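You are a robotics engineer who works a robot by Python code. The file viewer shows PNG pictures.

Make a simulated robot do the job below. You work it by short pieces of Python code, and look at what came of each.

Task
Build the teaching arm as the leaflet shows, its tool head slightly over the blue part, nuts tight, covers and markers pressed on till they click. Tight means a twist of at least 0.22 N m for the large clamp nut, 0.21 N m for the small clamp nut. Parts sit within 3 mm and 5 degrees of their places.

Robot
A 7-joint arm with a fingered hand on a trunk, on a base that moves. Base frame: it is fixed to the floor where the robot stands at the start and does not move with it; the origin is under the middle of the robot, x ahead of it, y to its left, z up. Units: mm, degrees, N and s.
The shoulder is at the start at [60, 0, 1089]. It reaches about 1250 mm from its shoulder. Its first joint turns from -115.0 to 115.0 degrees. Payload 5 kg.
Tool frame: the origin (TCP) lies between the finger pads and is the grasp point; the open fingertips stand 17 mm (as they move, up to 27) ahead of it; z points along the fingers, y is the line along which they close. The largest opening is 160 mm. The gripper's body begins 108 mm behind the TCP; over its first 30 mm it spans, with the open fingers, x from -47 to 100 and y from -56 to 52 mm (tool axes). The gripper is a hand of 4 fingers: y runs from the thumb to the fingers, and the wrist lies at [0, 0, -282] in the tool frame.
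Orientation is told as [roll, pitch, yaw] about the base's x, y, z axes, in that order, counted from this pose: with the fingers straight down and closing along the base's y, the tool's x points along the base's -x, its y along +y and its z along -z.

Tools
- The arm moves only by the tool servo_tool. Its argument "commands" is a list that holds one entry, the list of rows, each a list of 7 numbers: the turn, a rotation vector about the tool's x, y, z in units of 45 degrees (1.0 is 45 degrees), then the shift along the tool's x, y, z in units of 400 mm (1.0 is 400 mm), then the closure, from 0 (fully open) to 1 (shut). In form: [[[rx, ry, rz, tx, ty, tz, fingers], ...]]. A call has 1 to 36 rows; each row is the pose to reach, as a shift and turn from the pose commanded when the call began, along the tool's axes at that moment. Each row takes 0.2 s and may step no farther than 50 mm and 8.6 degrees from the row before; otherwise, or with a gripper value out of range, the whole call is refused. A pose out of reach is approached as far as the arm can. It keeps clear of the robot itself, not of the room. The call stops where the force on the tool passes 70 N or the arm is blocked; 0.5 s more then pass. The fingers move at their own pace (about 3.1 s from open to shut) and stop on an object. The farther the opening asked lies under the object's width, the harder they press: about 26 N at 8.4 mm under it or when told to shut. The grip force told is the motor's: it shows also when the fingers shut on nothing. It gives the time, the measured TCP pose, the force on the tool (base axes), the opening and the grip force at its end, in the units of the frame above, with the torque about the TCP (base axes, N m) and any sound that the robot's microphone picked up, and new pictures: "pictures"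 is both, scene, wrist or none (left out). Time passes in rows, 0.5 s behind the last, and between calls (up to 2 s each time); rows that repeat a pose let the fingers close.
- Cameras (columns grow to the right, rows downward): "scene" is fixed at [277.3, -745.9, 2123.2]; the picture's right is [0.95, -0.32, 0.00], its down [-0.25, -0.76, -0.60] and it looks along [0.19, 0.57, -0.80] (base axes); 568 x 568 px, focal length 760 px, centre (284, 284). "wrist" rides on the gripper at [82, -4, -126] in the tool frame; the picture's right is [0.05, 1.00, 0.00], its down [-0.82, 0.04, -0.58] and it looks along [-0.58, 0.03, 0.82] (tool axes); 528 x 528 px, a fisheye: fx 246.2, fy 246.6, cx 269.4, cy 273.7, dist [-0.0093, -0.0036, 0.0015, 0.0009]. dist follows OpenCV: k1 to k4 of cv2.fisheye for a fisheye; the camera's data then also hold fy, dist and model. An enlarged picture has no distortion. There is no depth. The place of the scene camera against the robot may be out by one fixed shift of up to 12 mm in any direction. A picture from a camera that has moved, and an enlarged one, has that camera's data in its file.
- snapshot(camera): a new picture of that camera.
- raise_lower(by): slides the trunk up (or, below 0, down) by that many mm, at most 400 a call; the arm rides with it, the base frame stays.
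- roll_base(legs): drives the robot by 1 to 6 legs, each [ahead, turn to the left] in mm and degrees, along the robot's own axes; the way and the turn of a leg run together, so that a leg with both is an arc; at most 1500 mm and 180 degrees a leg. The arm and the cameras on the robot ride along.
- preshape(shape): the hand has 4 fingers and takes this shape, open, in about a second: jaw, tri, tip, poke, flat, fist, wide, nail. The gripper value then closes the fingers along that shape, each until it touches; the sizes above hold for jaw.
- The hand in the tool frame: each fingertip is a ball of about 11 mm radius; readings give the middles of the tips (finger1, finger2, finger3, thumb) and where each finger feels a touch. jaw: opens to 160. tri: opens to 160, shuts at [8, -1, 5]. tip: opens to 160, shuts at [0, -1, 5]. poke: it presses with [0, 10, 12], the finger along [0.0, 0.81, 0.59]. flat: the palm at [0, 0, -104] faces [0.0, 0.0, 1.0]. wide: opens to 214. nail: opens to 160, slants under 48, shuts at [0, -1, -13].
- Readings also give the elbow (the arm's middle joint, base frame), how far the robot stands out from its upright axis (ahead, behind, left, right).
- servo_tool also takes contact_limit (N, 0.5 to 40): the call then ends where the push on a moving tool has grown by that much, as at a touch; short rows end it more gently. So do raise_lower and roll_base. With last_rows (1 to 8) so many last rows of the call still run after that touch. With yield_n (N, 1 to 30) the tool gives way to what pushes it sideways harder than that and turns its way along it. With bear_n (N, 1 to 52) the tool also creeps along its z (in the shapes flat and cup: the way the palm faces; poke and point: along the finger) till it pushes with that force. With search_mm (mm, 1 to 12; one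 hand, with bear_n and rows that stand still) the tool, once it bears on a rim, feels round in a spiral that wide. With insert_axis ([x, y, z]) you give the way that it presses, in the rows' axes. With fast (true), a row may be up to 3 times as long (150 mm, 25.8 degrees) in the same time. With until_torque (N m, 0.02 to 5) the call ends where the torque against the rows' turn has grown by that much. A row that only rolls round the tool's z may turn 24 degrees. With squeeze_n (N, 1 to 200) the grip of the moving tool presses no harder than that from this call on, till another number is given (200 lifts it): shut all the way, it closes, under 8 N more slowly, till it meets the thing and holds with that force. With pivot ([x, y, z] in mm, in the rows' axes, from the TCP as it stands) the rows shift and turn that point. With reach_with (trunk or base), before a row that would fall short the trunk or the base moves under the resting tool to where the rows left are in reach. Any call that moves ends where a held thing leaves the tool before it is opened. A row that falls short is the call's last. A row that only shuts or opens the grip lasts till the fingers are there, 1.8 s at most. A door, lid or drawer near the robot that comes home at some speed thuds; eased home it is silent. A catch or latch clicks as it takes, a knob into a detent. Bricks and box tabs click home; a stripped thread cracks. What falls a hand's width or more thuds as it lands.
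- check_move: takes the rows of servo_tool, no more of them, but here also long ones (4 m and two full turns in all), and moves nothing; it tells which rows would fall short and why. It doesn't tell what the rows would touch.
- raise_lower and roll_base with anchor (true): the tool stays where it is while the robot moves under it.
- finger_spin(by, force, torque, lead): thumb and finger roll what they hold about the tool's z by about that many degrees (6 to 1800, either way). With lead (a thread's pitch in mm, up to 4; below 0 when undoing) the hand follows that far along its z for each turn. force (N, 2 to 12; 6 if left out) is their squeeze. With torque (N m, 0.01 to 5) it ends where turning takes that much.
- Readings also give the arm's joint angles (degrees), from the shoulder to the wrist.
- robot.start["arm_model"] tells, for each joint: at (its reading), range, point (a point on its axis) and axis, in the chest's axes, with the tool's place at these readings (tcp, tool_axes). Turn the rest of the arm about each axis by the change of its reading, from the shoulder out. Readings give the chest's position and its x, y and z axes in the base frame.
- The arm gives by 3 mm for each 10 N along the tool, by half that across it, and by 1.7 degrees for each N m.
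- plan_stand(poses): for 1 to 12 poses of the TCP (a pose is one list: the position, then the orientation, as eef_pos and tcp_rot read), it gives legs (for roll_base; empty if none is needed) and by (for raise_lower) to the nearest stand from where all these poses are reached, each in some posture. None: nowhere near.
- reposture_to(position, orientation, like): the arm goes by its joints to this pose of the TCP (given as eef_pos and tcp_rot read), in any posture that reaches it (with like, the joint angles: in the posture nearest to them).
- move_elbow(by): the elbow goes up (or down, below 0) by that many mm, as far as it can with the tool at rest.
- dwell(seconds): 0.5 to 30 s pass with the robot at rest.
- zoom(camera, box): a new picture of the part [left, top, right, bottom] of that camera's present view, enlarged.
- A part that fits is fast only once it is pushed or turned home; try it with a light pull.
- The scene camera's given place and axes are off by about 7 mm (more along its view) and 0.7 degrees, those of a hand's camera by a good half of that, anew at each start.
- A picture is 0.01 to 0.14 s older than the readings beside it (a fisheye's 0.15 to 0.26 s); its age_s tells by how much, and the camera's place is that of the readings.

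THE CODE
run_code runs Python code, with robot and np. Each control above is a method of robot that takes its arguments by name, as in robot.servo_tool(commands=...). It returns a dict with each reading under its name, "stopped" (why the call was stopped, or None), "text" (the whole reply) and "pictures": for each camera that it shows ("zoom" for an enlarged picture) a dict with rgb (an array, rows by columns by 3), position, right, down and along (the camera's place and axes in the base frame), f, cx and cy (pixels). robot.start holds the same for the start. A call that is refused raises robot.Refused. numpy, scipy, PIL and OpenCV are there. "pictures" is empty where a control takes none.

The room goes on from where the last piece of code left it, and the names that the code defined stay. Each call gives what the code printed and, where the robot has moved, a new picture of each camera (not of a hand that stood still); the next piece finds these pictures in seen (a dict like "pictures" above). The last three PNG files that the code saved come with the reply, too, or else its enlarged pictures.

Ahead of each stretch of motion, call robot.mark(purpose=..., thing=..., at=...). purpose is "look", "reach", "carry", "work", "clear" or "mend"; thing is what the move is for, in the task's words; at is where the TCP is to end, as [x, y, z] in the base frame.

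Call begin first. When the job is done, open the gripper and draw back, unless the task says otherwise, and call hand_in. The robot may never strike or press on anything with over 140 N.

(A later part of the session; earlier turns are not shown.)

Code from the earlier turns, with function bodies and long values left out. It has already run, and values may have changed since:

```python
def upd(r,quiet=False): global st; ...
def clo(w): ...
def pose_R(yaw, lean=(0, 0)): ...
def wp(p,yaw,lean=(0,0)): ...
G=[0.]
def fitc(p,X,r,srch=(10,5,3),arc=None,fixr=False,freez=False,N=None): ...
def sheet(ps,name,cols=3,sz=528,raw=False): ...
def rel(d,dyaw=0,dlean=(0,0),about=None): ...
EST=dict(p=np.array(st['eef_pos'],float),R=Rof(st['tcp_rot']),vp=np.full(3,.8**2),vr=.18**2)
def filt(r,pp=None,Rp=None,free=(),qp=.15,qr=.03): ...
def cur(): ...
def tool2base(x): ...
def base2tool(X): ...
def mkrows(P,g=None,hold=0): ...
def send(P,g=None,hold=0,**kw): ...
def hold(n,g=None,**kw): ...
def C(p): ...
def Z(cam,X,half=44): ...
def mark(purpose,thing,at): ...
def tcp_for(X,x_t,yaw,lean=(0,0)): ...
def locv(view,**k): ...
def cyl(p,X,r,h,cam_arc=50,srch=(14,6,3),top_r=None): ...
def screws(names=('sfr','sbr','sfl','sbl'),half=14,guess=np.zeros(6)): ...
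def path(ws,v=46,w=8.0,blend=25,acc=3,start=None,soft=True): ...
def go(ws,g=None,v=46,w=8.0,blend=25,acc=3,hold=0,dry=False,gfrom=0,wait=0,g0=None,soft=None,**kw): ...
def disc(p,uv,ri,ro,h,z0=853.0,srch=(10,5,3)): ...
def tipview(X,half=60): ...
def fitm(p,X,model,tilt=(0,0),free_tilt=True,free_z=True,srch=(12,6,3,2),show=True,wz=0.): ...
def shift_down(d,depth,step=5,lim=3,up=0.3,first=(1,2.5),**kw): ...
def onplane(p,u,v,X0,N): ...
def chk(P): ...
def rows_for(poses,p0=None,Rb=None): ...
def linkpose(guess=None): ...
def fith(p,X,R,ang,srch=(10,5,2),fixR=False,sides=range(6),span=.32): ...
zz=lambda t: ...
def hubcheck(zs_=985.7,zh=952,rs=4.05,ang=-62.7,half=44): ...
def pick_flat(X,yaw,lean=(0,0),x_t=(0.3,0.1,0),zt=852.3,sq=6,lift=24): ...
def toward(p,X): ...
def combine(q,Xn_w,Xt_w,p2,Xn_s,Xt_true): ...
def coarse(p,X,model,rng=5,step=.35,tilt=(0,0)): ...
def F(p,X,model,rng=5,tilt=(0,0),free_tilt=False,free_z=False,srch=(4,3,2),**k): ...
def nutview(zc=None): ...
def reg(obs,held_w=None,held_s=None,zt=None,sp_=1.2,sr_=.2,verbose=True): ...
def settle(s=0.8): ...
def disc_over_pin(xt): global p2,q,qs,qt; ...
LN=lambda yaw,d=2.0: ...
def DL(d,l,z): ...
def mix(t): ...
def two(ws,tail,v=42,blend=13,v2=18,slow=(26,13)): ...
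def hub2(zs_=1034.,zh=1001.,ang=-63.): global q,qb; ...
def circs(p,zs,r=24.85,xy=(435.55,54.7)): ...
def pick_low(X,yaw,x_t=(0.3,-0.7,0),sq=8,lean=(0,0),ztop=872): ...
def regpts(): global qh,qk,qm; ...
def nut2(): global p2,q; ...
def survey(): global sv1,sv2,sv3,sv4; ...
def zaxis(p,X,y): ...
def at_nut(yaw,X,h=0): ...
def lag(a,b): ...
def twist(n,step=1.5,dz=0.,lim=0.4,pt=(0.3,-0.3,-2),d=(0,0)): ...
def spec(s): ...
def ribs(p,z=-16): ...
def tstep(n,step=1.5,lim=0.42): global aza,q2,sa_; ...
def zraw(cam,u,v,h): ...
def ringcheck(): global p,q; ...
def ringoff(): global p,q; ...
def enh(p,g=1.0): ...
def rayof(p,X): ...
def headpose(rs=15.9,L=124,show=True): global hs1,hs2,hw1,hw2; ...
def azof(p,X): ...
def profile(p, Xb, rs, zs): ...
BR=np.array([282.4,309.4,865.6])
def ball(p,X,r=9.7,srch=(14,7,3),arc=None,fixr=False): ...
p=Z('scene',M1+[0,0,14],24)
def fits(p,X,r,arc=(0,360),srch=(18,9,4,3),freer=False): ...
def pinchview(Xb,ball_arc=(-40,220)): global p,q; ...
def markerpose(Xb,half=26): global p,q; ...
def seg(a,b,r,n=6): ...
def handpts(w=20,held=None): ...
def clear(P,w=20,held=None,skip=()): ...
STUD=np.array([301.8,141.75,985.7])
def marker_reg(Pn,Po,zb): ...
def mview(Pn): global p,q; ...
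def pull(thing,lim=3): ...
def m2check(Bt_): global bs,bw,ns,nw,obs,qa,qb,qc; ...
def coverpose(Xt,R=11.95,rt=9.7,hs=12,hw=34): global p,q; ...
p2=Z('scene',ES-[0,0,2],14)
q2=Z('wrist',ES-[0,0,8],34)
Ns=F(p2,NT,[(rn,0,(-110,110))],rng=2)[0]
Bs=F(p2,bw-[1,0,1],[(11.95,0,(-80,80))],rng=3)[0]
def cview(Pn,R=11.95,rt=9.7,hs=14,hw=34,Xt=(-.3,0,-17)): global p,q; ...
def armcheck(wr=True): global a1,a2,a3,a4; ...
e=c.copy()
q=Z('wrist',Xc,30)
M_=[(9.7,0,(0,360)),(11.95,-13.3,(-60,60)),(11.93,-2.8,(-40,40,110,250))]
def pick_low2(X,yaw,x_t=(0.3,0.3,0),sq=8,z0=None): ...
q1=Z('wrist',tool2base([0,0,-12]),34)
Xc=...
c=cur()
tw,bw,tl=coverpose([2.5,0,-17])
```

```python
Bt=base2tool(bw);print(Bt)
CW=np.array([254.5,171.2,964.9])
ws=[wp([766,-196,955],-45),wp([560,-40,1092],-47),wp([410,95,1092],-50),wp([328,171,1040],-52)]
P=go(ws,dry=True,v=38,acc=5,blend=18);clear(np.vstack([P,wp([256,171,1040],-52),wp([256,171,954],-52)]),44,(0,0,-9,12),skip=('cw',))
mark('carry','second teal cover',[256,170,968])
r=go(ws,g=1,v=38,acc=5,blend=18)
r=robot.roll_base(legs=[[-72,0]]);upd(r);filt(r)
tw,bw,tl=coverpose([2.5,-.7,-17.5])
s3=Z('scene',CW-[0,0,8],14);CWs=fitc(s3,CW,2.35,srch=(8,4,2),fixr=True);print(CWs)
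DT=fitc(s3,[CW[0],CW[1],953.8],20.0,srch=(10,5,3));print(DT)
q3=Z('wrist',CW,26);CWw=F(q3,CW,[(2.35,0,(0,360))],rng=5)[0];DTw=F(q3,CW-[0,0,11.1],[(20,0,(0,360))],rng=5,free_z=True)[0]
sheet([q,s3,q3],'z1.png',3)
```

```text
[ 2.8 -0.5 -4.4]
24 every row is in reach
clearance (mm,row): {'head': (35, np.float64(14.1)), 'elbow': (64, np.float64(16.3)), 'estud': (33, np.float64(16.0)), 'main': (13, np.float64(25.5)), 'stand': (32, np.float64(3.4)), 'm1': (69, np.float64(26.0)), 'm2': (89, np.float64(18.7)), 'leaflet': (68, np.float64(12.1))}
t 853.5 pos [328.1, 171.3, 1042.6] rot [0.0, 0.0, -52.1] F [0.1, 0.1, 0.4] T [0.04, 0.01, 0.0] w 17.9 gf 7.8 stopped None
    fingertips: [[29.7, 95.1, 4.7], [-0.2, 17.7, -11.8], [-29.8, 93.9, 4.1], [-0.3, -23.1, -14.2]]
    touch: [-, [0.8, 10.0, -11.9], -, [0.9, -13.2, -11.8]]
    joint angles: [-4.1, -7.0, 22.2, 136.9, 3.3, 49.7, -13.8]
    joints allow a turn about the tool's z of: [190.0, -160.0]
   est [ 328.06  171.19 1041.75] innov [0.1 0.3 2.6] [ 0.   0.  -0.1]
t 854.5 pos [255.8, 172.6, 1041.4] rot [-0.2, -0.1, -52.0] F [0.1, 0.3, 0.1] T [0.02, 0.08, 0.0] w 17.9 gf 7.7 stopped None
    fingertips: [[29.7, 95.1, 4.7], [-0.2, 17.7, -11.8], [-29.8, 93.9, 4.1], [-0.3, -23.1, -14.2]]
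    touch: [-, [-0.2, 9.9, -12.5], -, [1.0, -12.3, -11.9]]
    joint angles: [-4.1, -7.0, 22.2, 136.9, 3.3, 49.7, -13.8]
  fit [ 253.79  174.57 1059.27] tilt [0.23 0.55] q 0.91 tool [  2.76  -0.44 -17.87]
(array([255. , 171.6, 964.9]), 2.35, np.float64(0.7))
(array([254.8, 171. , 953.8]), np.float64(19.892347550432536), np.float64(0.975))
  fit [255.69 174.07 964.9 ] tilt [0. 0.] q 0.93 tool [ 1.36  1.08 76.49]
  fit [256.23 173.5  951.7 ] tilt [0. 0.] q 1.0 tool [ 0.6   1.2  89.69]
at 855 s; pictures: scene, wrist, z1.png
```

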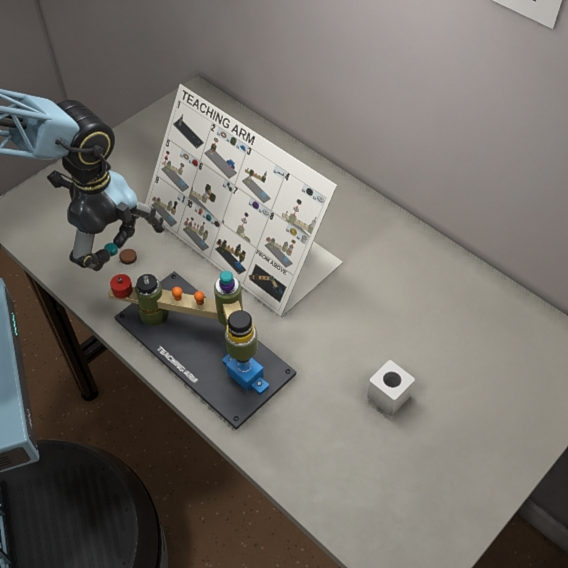

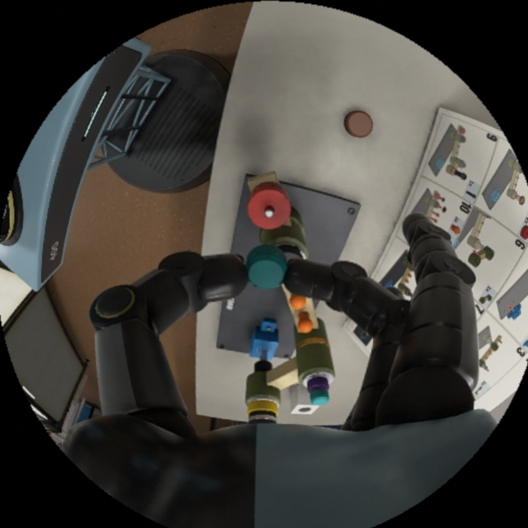

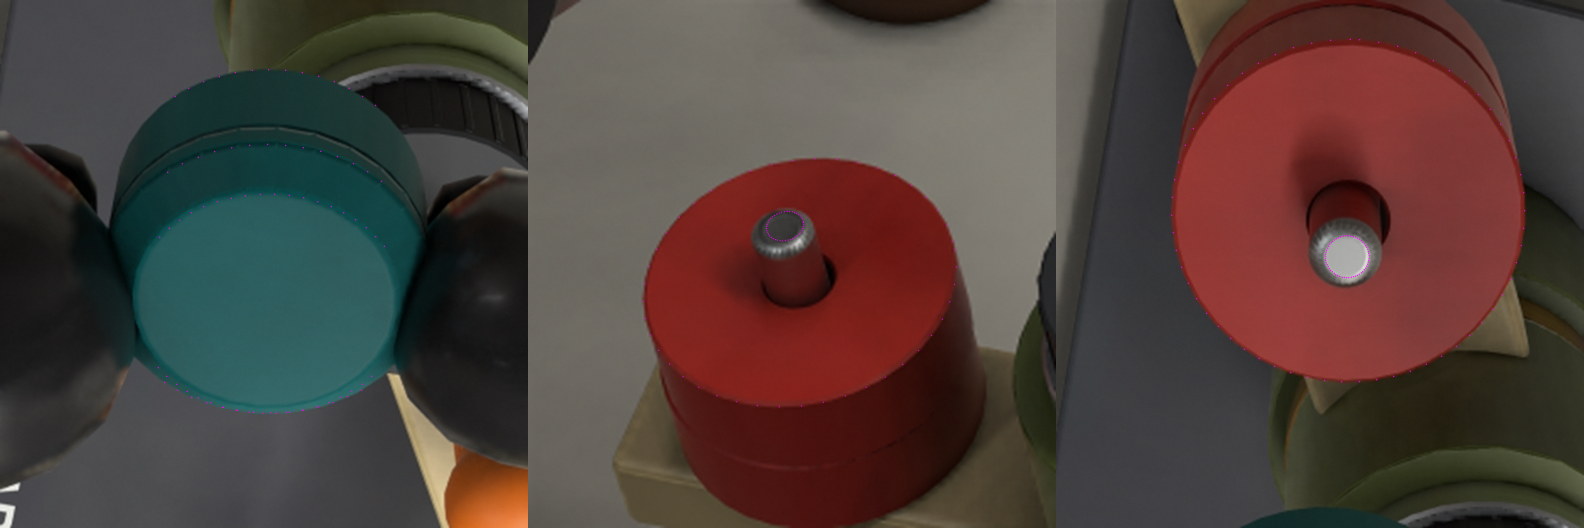

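```python
PINOFF=np.array([-0.25,0.05,11.4]);DTs=DT[0].copy()
e=rel(DTw+PINOFF+[0,0,6.5]-bw)
r=go([e],g=1,v=26,acc=3)
settle(.9)
def cover_reg(Xt,ref,rr,arc_s,arc_w,R=11.95,rt=9.7,hs=15,hw=40,arc_c=(-30,85),arc_t=(0,200)):
    global p2,q2,tw,bw,Bs,Ns
    tw,bw,tl=coverpose(Xt,R,rt,hw=hw)
    p2=Z('scene',ref+[0,0,12],hs);q2=Z('wrist',ref+[0,0,8],hw+4)
    Ns=F(p2,ref,[(rr,0,arc_s)],rng=1.5)[0]
    Nw=F(q2,ref+[1,1,1],[(rr,0,arc_w)],rng=4,free_z=True)[0]
    c=Ns-Nw
    Bs=F(p2,bw+c,[(R,0,arc_c)],rng=3)[0]
    Ts_=F(p2,Bs+[0,0,13.3],[(rt,0,arc_t)],rng=1.5)[0]
    Bw=F(q2,bw,[(R,0,(-70,70))],rng=2)[0]
    Tw_=F(q2,Bw+[0,0,13.3],[(rt,0,(-65,65))],rng=1)[0]
    sheet([p2,q2],'z1.png',2,sz=750)
    x=reg([(q2,Nw,Ns,.15)],(q2,Bw),(p2,Bs),zt=2,sp_=2)
    x2=reg([(q2,Nw,Ns,.15)],(q2,Tw_),(p2,Ts_),zt=2,sp_=2)
    return x[6:],x2[6:],Ns
B_,T_,Ns=cover_reg([2.7,-.5,-17.8],DTs,19.9,(-20,110),(-100,100))
```

```text
t 856.5 pos [259.4, 171.3, 965.1] rot [-0.1, -0.1, -52.1] F [-0.5, 0.2, -0.6] T [-0.01, 0.0, 0.0] w 17.9 gf 7.8 stopped None
    fingertips: [[29.7, 95.1, 4.7], [-0.2, 17.7, -11.8], [-29.8, 93.9, 4.1], [-0.3, -23.1, -14.2]]
    touch: [-, [-0.3, 9.5, -12.4], -, [0.4, -13.1, -12.0]]
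    joint angles: [-4.6, 1.4, 23.2, 141.4, -1.1, 37.4, -9.1]
    joints allow a turn about the tool's z of: [180.0, -160.0]
   est [258.8  171.41 965.07] innov [ 1.28 -0.23  0.07] [ 0.06 -0.08 -0.1 ]
   est [259.05 171.37 965.08] innov [ 0.7  -0.11  0.03] [ 0.03 -0.04 -0.05]
  fit [256.73 173.23 983.21] tilt [ 1.54 -0.26] q 0.93 tool [  2.87  -0.73 -18.14]
  fit [254.8  171.03 953.8 ] tilt [0. 0.] q 1.0 tool [ 2.37 -3.54 11.28]
  fit [255.37 173.17 954.22] tilt [0. 0.] q 0.94 tool [ 3.7  -1.78 10.86]
  fit [256.41 171.08 969.5 ] tilt [0. 0.] q 0.93 tool [ 1.39 -2.27 -4.42]
  fit [255.94 170.97 982.8 ] tilt [0. 0.] q 0.99 tool [  1.56  -2.74 -17.72]
  fit [256.8  173.44 969.92] tilt [0. 0.] q 1.0 tool [ 3.01 -0.52 -4.84]
  fit [256.74 173.11 983.22] tilt [0. 0.] q 0.98 tool [  2.77  -0.8  -18.14]
  pose corr [-0.72 -1.89  0.09 -0.01  0.01  0.  ] held [256.37 171.21 969.33] +- [0.15 0.17 0.26] chi2 1.2
  res [0.2 0.1 0.2]
  pose corr [-0.72 -2.04 -0.19  0.01 -0.05  0.  ] held [256.05 170.97 982.87] +- [0.16 0.19 0.28] chi2 1.8
  res [0.4 0.3 0.6]
at 857 s; pictures: scene, wrist, z1.png
```

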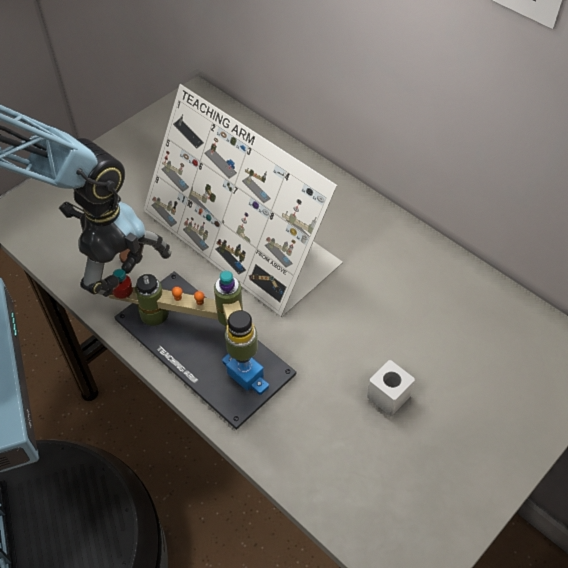

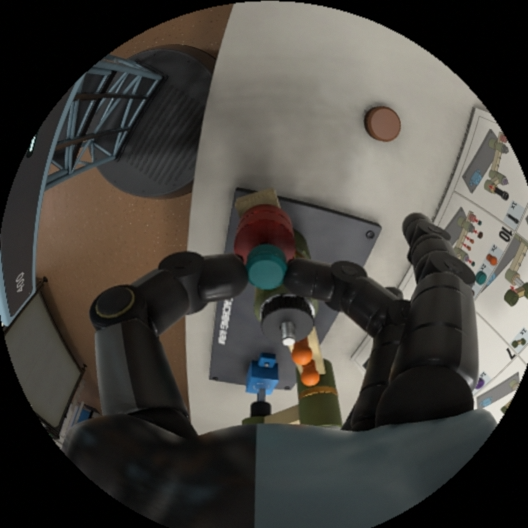

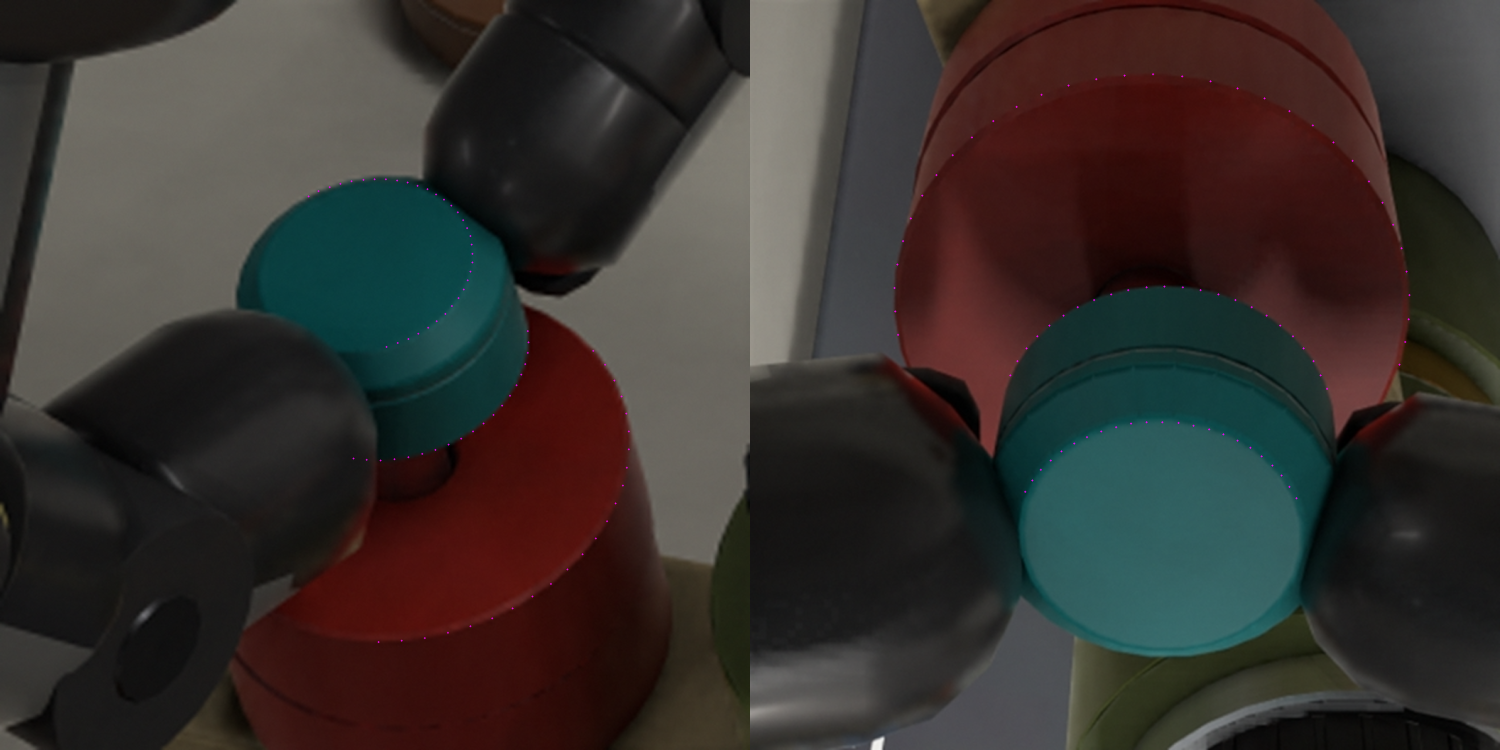

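```python
c0=cur();CW=np.array([254.55,171.08,965.2])
mark('work','second teal cover',c0-[1.8,0,14,0,0,0])
a=rel([-1.8,-0.13,0.3])
r=send([(a+c0)/2,a,a,a]+[a-[0,0,z,0,0,0] for z in (1,2.5,4,5.5,7.5,9.5,11.5,13.5,15.5,17.5)],contact_limit=3.5)
print('down',c0[2]-cur()[2])
def cview(Pn,R=11.95,rt=9.7,hs=14,hw=34,Xt=(-.3,0,-17),arc=(-80,80),c=(-.8,0,-1.2)):
    global p,q
    X=tool2base(Xt);p=Z('scene',X-[0,0,10],hs);q=Z('wrist',X-[0,0,8],hw)
    Bs=F(p,X+c-[0,0,13.3],[(R,0,arc),(rt,13.3,(0,160))],rng=3.5)[0]
    o,d=rayof(p,Bs);t=((Pn-o)[:2]@d[:2])/(d[:2]@d[:2]);B=o+t*d
    tw=F(q,X,[(rt,0,(-55,55,125,235)),(R,-13.3,(-40,40)),(R,-2.8,(-40,40,140,220))],rng=3,free_z=True,free_tilt=True)[0]
    with np.printoptions(precision=2): print('lower rim if on the pin',B,'on by',Pn[2]-B[2])
    sheet([q,p],'z1.png',2,sz=600)
cview(CW,Xt=(2.7,-.6,-18),arc=(0,85),c=(-.7,-2,0))
```

```text
t 860.8 pos [257.1, 170.1, 953.1] rot [-0.1, -0.1, -52.1] F [0.8, 0.2, 0.8] T [0.01, 0.03, -0.03] w 19.2 gf 5.1 stopped stopped in row 14: the force on the tool changed by as much as was asked; the commanded pose now lies on the row's line, as far along as the tool got
    fingertips: [[30.1, 103.6, 0.7], [0.4, 18.6, -11.8], [-29.7, 101.8, 1.5], [-0.2, -24.1, -13.7]]
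    touch: [-, [1.2, 9.3, -11.8], -, [2.2, -12.3, -12.6]]
    joint angles: [-4.9, 2.8, 23.2, 142.3, -2.1, 35.3, -8.0]
    joints allow a turn about the tool's z of: [180.0, -160.0]
    heard: snap
    stopped in row 14: the force on the tool changed by as much as was asked; the commanded pose now lies on the row's line, as far along as the tool got
   est [257.21 170.91 953.1 ] innov [-0.15 -1.14  0.  ] [ 0.02 -0.03 -0.03]
down 11.979137618895606
  fit [254.51 170.37 957.8 ] tilt [0. 0.] q 0.95 tool [ 1.22 -2.47 -4.69]
  fit [254.92 173.06 971.91] tilt [1.31 0.98] q 0.93 tool [  3.07  -0.53 -18.81]
lower rim if on the pin [254.5  171.08 956.91] on by 8.287527432151364
at 861 s; pictures: scene, wrist, z1.png
```

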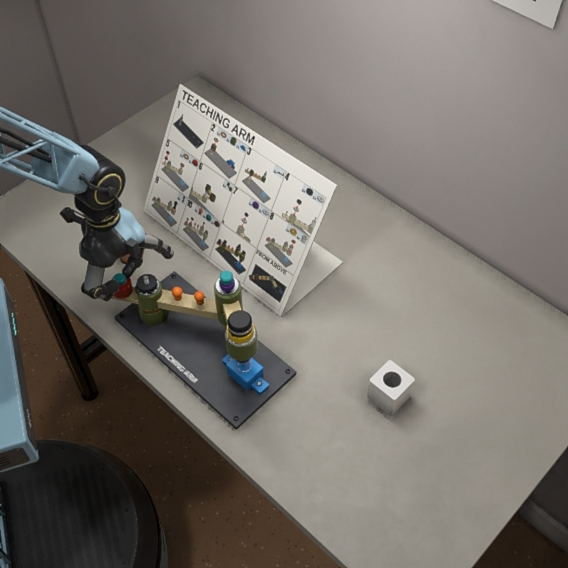

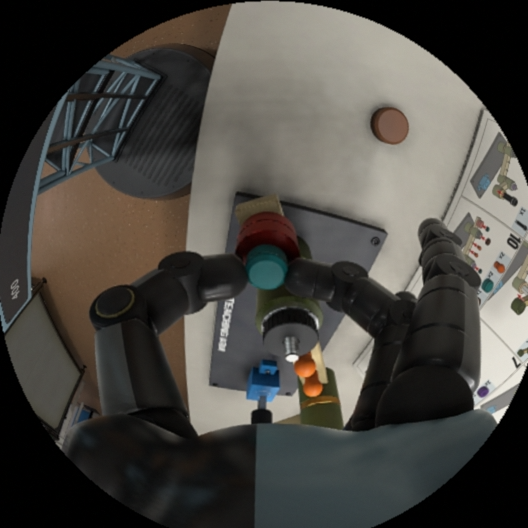

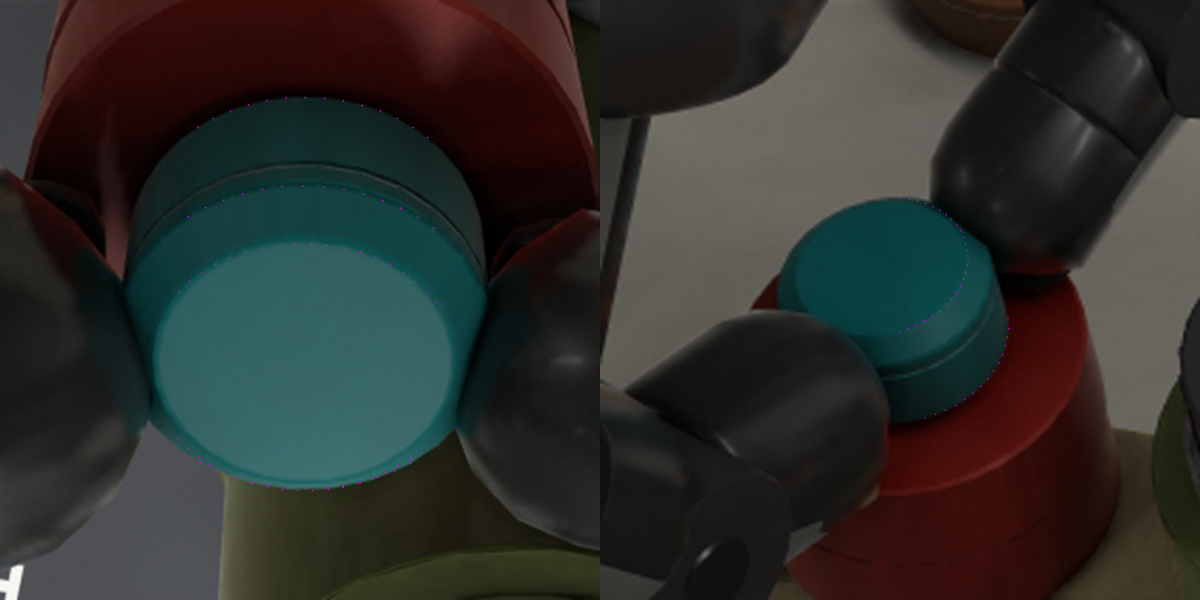

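```python
r=pull('second teal cover',3.5)
cview(CW,Xt=(2.7,-.6,-18),arc=(0,85),c=(-.7,-2,-1))
```

```text
t 862.5 pos [256.9, 170.1, 954.6] rot [-0.1, -0.1, -52.1] F [1.1, -0.2, -2.7] T [0.0, 0.05, -0.02] w 17.8 gf 8.4 stopped None
    fingertips: [[30.2, 99.0, 3.3], [-0.4, 18.2, -12.1], [-30.5, 98.1, 2.3], [0.1, -23.2, -14.2]]
    touch: [-, [0.9, 9.7, -10.9], -, [1.6, -12.5, -11.6]]
    joint angles: [-4.9, 2.6, 23.2, 142.2, -2.0, 35.6, -8.2]
    joints allow a turn about the tool's z of: [180.0, -160.0]
   est [257.13 170.72 955.63] innov [-0.31 -0.81 -2.1 ] [ 0.01 -0.02 -0.02]
  fit [254.43 169.11 959.33] tilt [0. 0.] q 0.98 tool [ 0.38 -3.13 -3.69]
  fit [254.84 173.1  972.8 ] tilt [0.99 1.03] q 0.9 tool [  3.26  -0.39 -17.17]
lower rim if on the pin [254.39 171.08 956.87] on by 8.331418623774198
at 863 s; pictures: scene, wrist, z1.png
```

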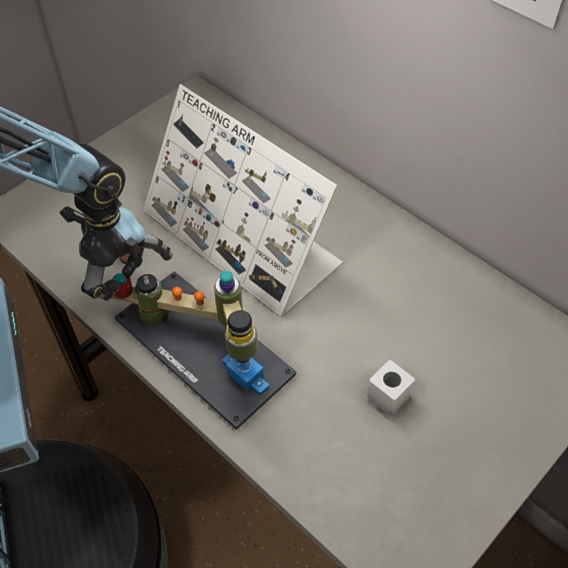

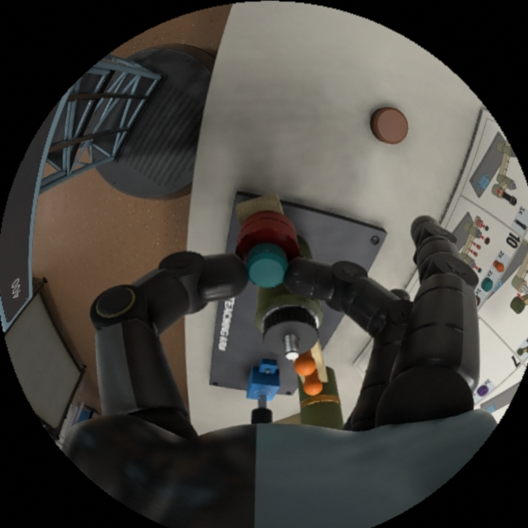

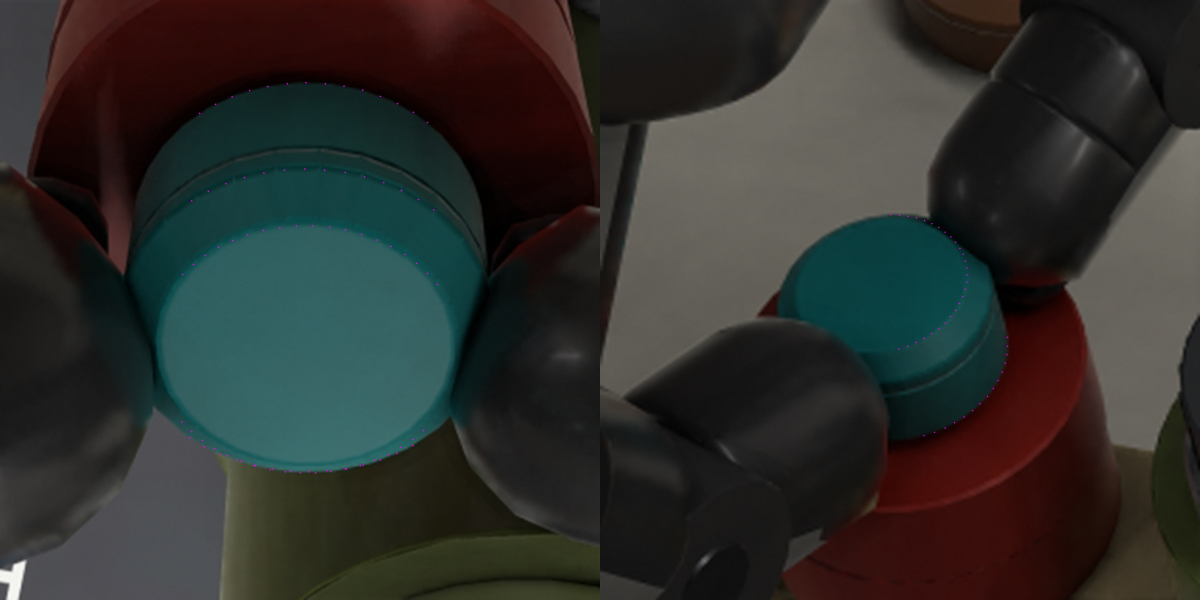

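```python
c0=cur()
e=tcp_for([BR[0]+.5,BR[1]+1,882],(0.3,0,0),10)
ws=[c0+[0,0,48,0,0,0],wp([268,240,1000],-18),e+[0,0,72,0,0,0],e]
P=path(ws,blend=12);rows,_=mkrows(P);print(len(P),robot.check_move(commands=[rows])['text'].split('\n')[0])
P0=P.copy();P0[:,2]+=0
clear(np.vstack([P,e-[0,0,32,0,0,0]]),56,skip=());
_c=EST['p'].copy();EST['p']=P[3][:3].copy();_R=EST['R'].copy();EST['R']=pose_R(P[3][3],P[3][4:]);clear(np.vstack([P[4:],e-[0,0,32,0,0,0]]),56);EST['p']=_c;EST['R']=_R
print(np.round(P[:6]))
```

```text
15 every row is in reach
clearance (mm,row): {'head': (204, np.float64(0.0)), 'elbow': (131, np.float64(0.2)), 'estud': (142, np.float64(1.0)), 'main': (15, np.float64(1.0)), 'cw': (2, np.float64(1.2)), 'stand': (445, np.float64(0.0)), 'm1': (69, np.float64(0.0)), 'm2': (100, np.float64(0.2)), 'leaflet': (40, np.float64(15.8))}
clearance (mm,row): {'head': (226, np.float64(0.0)), 'elbow': (172, np.float64(4.7)), 'estud': (182, np.float64(4.2)), 'main': (29, np.float64(0.5)), 'cw': (9, np.float64(1.4)), 'stand': (490, np.float64(12.0)), 'm1': (99, np.float64(6.6)), 'm2': (138, np.float64(11.3)), 'leaflet': (40, np.float64(11.8))}
[[ 257.  171.  971.  -52.   -0.    0.]
 [ 258.  173. 1000.  -51.   -0.    0.]
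 [ 260.  189. 1003.  -43.   -0.    0.]
 [ 263.  205. 1002.  -35.   -0.    0.]
 [ 265.  221. 1001.  -27.   -0.    0.]
 [ 268.  237. 1000.  -19.   -0.    0.]]
at 863 s; pictures: scene, wrist
```

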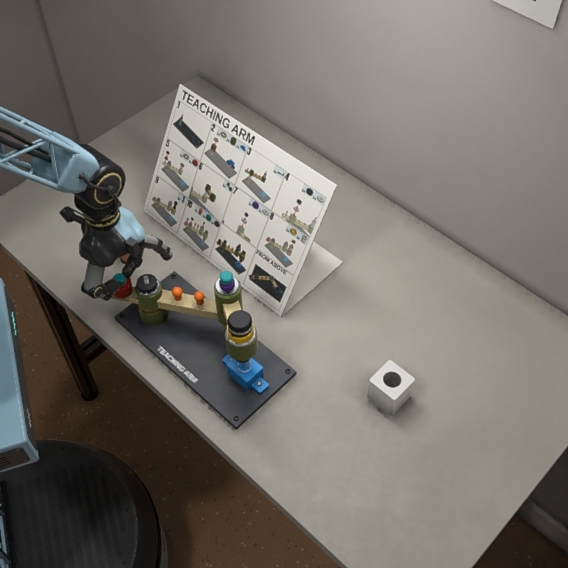

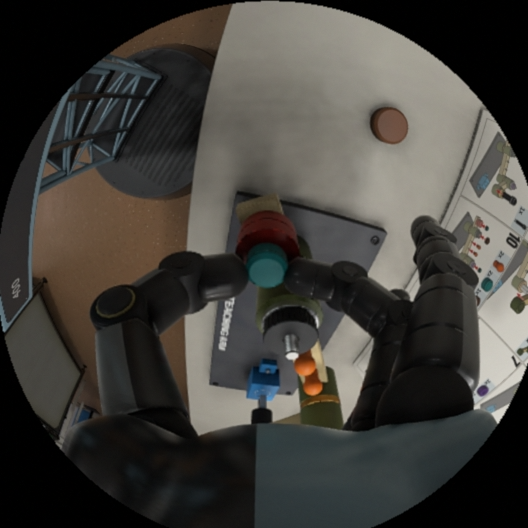

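```python
mark('clear','second teal cover',c0+[0,0,48,0,0,0])
r=hold(1,clo(36))
mark('reach','brown cover',[e[0],e[1],850])
P=path(ws,blend=12);r=send(P,clo(43))
settle(.6)
BRM=[(15.6,0,(0,360)),(17.88,-2.7,(110,250)),(17.9,-13.2,(-60,60))]
q=Z('wrist',BR,38);Xc=F(q,BR+[0,1,0],BRM,rng=5,free_z=True,srch=(6,4,3,2))[0]
s3=Z('scene',[278,157,972],24)
C1=F(s3,[254.5,171.1,956.9],[(11.95,0,(-80,80)),(9.7,13.3,(0,360))],rng=3)[0]
STs=fitc(s3,STUD,3.95,srch=(6,3,2));print(STs)
NTs=fitc(s3,[STUD[0],STUD[1],970.7],19,srch=(14,7,3,2));print(NTs)
sheet([q,s3],'z1.png',2,sz=700)
```

```text
t 864.3 pos [256.6, 170.6, 954.7] rot [-0.1, -0.1, -52.1] F [0.0, -0.7, -0.2] T [0.01, -0.01, -0.01] w 35.3 gf 0.1 stopped None
    mean force: [0.29, -0.12, -0.87]
    fingertips: [[29.1, 124.3, -14.8], [0.1, 27.8, -11.7], [-29.7, 123.6, -14.2], [-0.7, -31.1, -13.6]]
    joint angles: [-4.9, 2.4, 23.2, 142.2, -1.9, 35.7, -8.2]
    joints allow a turn about the tool's z of: [180.0, -160.0]
t 867.6 pos [281.9, 309.4, 882.5] rot [-0.2, 0.0, 10.1] F [-0.6, -0.2, -0.4] T [0.01, -0.01, 0.03] w 40.3 gf 0.1 stopped None
    fingertips: [[30.0, 124.9, -15.0], [-0.7, 31.9, -11.1], [-29.9, 123.6, -15.3], [0.4, -33.5, -14.4]]
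    joint angles: [-18.2, 21.2, 26.3, 131.7, -18.8, 30.5, -40.4]
    joints allow a turn about the tool's z of: [290.0, -180.0]
   est [282.82 310.15 882.2 ] innov [-1.3  -1.05  0.5 ] [-0.2  -0.03  0.1 ]
   est [282.62 309.94 882.35] innov [-0.82 -0.85  0.5 ] [-0.15 -0.03 -0.02]
  fit [283.31 311.56 864.87] tilt [0. 0.] q 0.9 tool [-0.96  1.5  17.48]
  fit [254.78 171.06 956.9 ] tilt [0. 0.] q 0.78 tool [  51.57 -132.02  -74.37]
(array([301.8, 141.8, 985.7]), np.float64(3.9837982747974956), np.float64(1.0))
(array([301.8, 142.5, 970.7]), np.float64(18.969062844204384), np.float64(0.8333333333333333))
at 868 s; pictures: scene, wrist, z1.png
```

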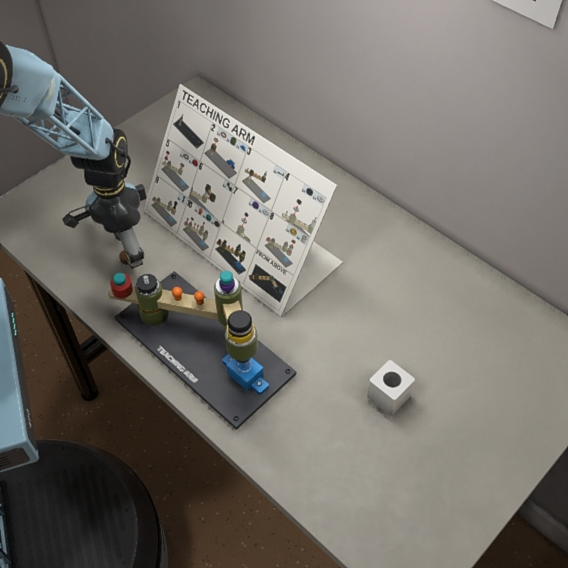

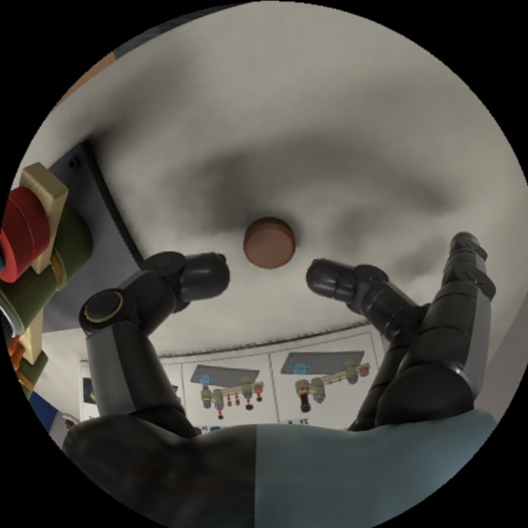

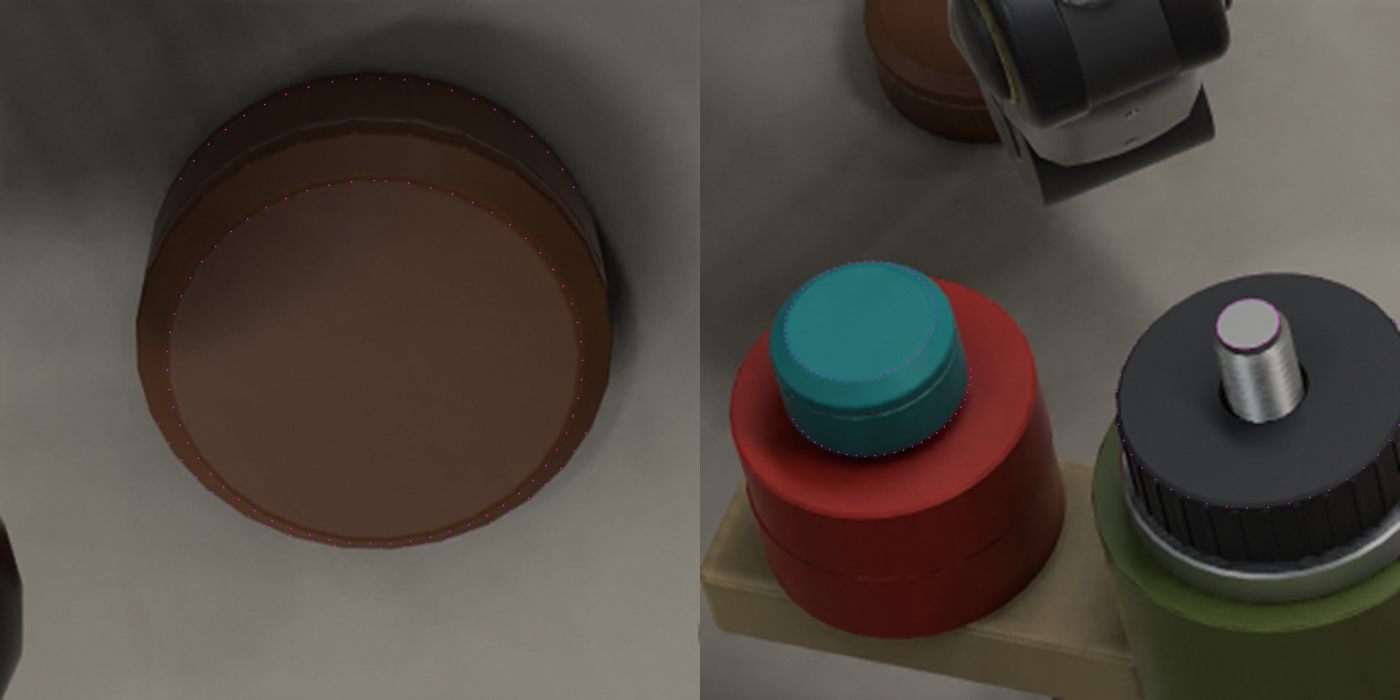

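```python
o_,d_=rayof(q,Xc);Xc=o_+d_*(866.0-o_[2])/d_[2];print(Xc,base2tool(Xc))
ok=pick_low2(Xc,10,x_t=(0.3,0.1,0));print(ok)
BRH=[(15.6,0,(-60,60,120,240)),(17.9,-13.3,(-45,45)),(17.88,-2.8,(-45,45,135,225))]
q1=Z('wrist',tool2base([0,0,-12]),46);Xc=F(q1,tool2base([0.3,0.3,-17.5]),BRH,rng=4,free_z=True,free_tilt=True)[0]
Xt=base2tool(Xc)
if ok and np.abs(Xt[:2]).max()<3:
    c=cur();mark('carry','brown cover',[302,142,989])
    r=send([c+[0,0,z,0,0,0] for z in (2,5,9,15,22,30)],1)
    tw,bw,tl=coverpose(Xt,17.9,15.6,hw=46)
sheet([q1,q],'z1.png',2)
```

```text
[282.7 311.4 866. ] [-0.3  1.5 16.4]
t 871.0 pos [282.5, 313.8, 849.5] rot [-0.1, 0.0, 10.0] F [0.4, 0.9, 1.5] T [0.02, 0.01, -0.03] w 40.9 gf 0.1 stopped stopped in row 11: the force on the tool changed by as much as was asked; the commanded pose now lies on the row's line, as far along as the tool got
    fingertips: [[30.0, 124.9, -15.0], [-0.1, 32.3, -12.2], [-29.9, 123.6, -15.3], [0.4, -33.5, -14.4]]
    touch: [-, [1.8, 25.9, -0.4], -, -]
    joint angles: [-21.1, 24.9, 23.4, 132.0, -22.3, 26.6, -37.1]
    joints allow a turn about the tool's z of: [290.0, -180.0]
    stopped in row 11: the force on the tool changed by as much as was asked; the commanded pose now lies on the row's line, as far along as the tool got
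   est [282.88 311.91 849.5 ] innov [-0.49  2.43 -0.  ] [-0.1  -0.02 -0.  ]
t 872.9 pos [282.6, 313.2, 849.2] rot [1.1, -0.2, 10.1] F [-0.6, 4.3, 5.6] T [0.69, 0.14, 0.05] w 31.4 gf 8.5 stopped None
    mean force: [-0.12, 1.53, 2.45]
    fingertips: [[30.0, 114.9, -7.3], [0.3, 26.6, -11.7], [-30.7, 114.5, -6.3], [-0.1, -27.7, -14.1]]
    touch: [[30.1, 114.9, 0.6], [-1.4, 18.7, -11.6], [-29.6, 114.5, 2.1], [0.7, -18.0, -12.4]]
    joint angles: [-19.7, 24.8, 24.2, 132.4, -21.6, 25.5, -38.4]
    joints allow a turn about the tool's z of: [290.0, -180.0]
   !! far from the commanded pose
   est [282.6 313.2 849.2] innov [-0.28  1.29 -0.3 ] [ 1.14 -0.    0.1 ]
True
  fit [281.45 312.24 867.35] tilt [0.89 1.96] q 0.86 tool [  1.35   0.57 -18.75]
t 874.6 pos [283.6, 310.9, 877.3] rot [0.0, -0.1, 10.0] F [0.3, -0.6, -0.2] T [-0.01, 0.03, -0.01] w 30.9 gf 7.8 stopped None
    fingertips: [[29.9, 95.4, 5.4], [0.3, 26.6, -11.7], [-30.2, 96.4, 3.9], [-0.1, -27.7, -14.1]]
    touch: [-, [-0.7, 18.0, -11.4], -, [0.6, -17.7, -12.7]]
    joint angles: [-18.4, 21.8, 26.1, 131.6, -19.3, 29.8, -40.0]
    joints allow a turn about the tool's z of: [290.0, -180.0]
   est [283.25 311.39 877.93] innov [ 0.72 -1.01 -1.3 ] [ 0.04 -0.1   0.  ]
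  fit [282.08 311.73 895.99] tilt [0.86 1.29] q 0.86 tool [  1.08   0.54 -18.05]
at 875 s; pictures: scene, wrist, z1.png
```

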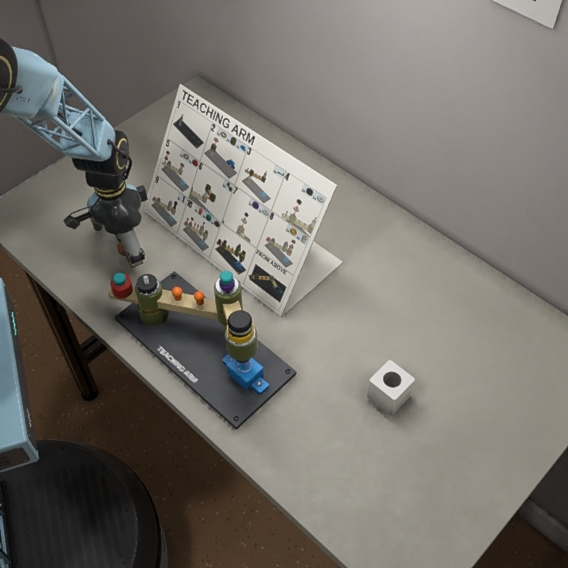

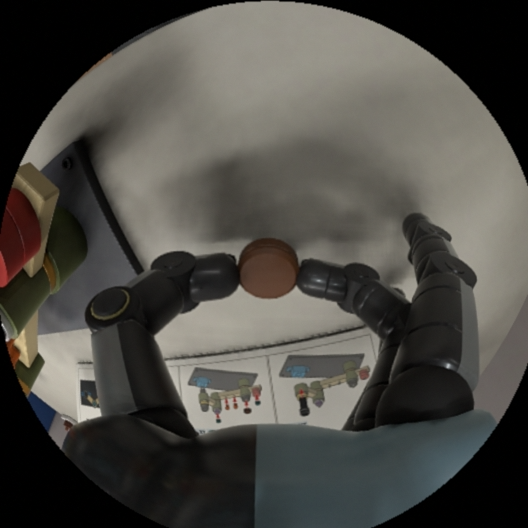

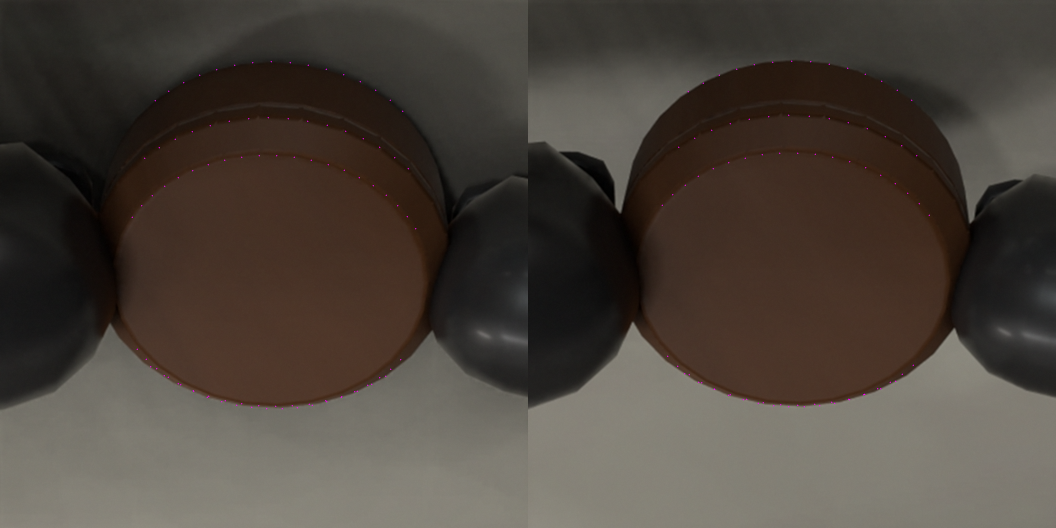

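```python
Bt=base2tool(bw);print(Bt)
STUD=np.array([301.8,141.8,985.7])
e=tcp_for(STUD+[0.8,1.5,6+0.8],Bt,-52)
ws=[wp([283,308,985],4),wp([292,225,1022],-24),e+[0,6,28,3,0,0],e+[0,0,10,0,0,0],e]
P=go(ws,dry=True,v=36,acc=5,blend=12);clear(P,56,(0,0,-9,18))
mark('carry','brown cover',e)
r=go(ws,g=1,v=36,acc=5,blend=12)
settle(.9)
NT=np.array([301.8,141.8,971.6])
B_,T_,Ns=cover_reg([1.1,.5,-18],NT,18.97,(-10,100),(-85,85),R=17.9,rt=15.6,hs=19,hw=48,arc_c=(-15,85),arc_t=(0,200))
```

```text
[ 1.4  0.8 -4.8]
16 every row is in reach
clearance (mm,row): {'head': (162, np.float64(16.0)), 'elbow': (86, np.float64(16.0)), 'estud': (93, np.float64(16.0)), 'main': (-13, np.float64(16.0)), 'cw': (23, np.float64(16.0)), 'stand': (398, np.float64(16.0)), 'm1': (37, np.float64(16.0)), 'm2': (68, np.float64(15.0)), 'leaflet': (44, np.float64(0.0))}
t 878.3 pos [303.4, 143.3, 987.3] rot [0.1, 0.2, -51.9] F [-0.4, 0.6, 0.6] T [0.02, 0.03, 0.01] w 31.1 gf 8.2 stopped None
    fingertips: [[29.9, 95.4, 5.4], [0.3, 26.6, -11.7], [-30.2, 96.4, 3.9], [-0.1, -27.7, -14.1]]
    touch: [-, [-0.8, 18.4, -12.1], -, [0.4, -17.5, -11.7]]
    joint angles: [-2.0, 2.0, 19.1, 136.8, -0.8, 41.3, -16.1]
    joints allow a turn about the tool's z of: [190.0, -150.0]
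   est [303.1  142.5  987.53] innov [ 0.59  1.55 -0.44] [0.22 0.04 0.1 ]
   est [303.   142.6  987.35] innov [-0.3   0.3  -0.53] [-0.08 -0.02  0.26]
  fit [ 302.71  143.71 1005.41] tilt [ 2.1 -0.3] q 0.94 tool [  1.06   0.46 -18.06]
  fit [301.5  142.72 971.6 ] tilt [0. 0.] q 0.95 tool [ 1.   -1.11 15.75]
  fit [299.73 145.21 969.49] tilt [0. 0.] q 0.72 tool [ 4.05 -0.97 17.86]
  fit [302.16 139.13 994.23] tilt [0. 0.] q 1.0 tool [-2.21 -2.79 -6.88]
  fit [ 301.95  139.19 1007.53] tilt [0. 0.] q 0.79 tool [ -2.02  -2.92 -20.18]
  fit [302.77 143.89 992.12] tilt [0. 0.] q 1.0 tool [ 1.16  0.61 -4.77]
  fit [ 302.66  143.39 1005.42] tilt [0. 0.] q 1.0 tool [  0.85   0.23 -18.07]
  pose corr [ 2.34 -4.41 -2.19  0.13 -0.46 -0.05] held [303.46 140.87 992.85] +- [0.15 0.18 0.27] chi2 97.7
  res [5.1 3.4 6.7]
  pose corr [ 2.66 -4.67 -2.82  0.19 -0.62 -0.04] held [ 303.02  140.72 1006.32] +- [0.16 0.21 0.31] chi2 79.6
  res [4.2 2.8 5.6]
at 879 s; pictures: scene, wrist, z1.png
```

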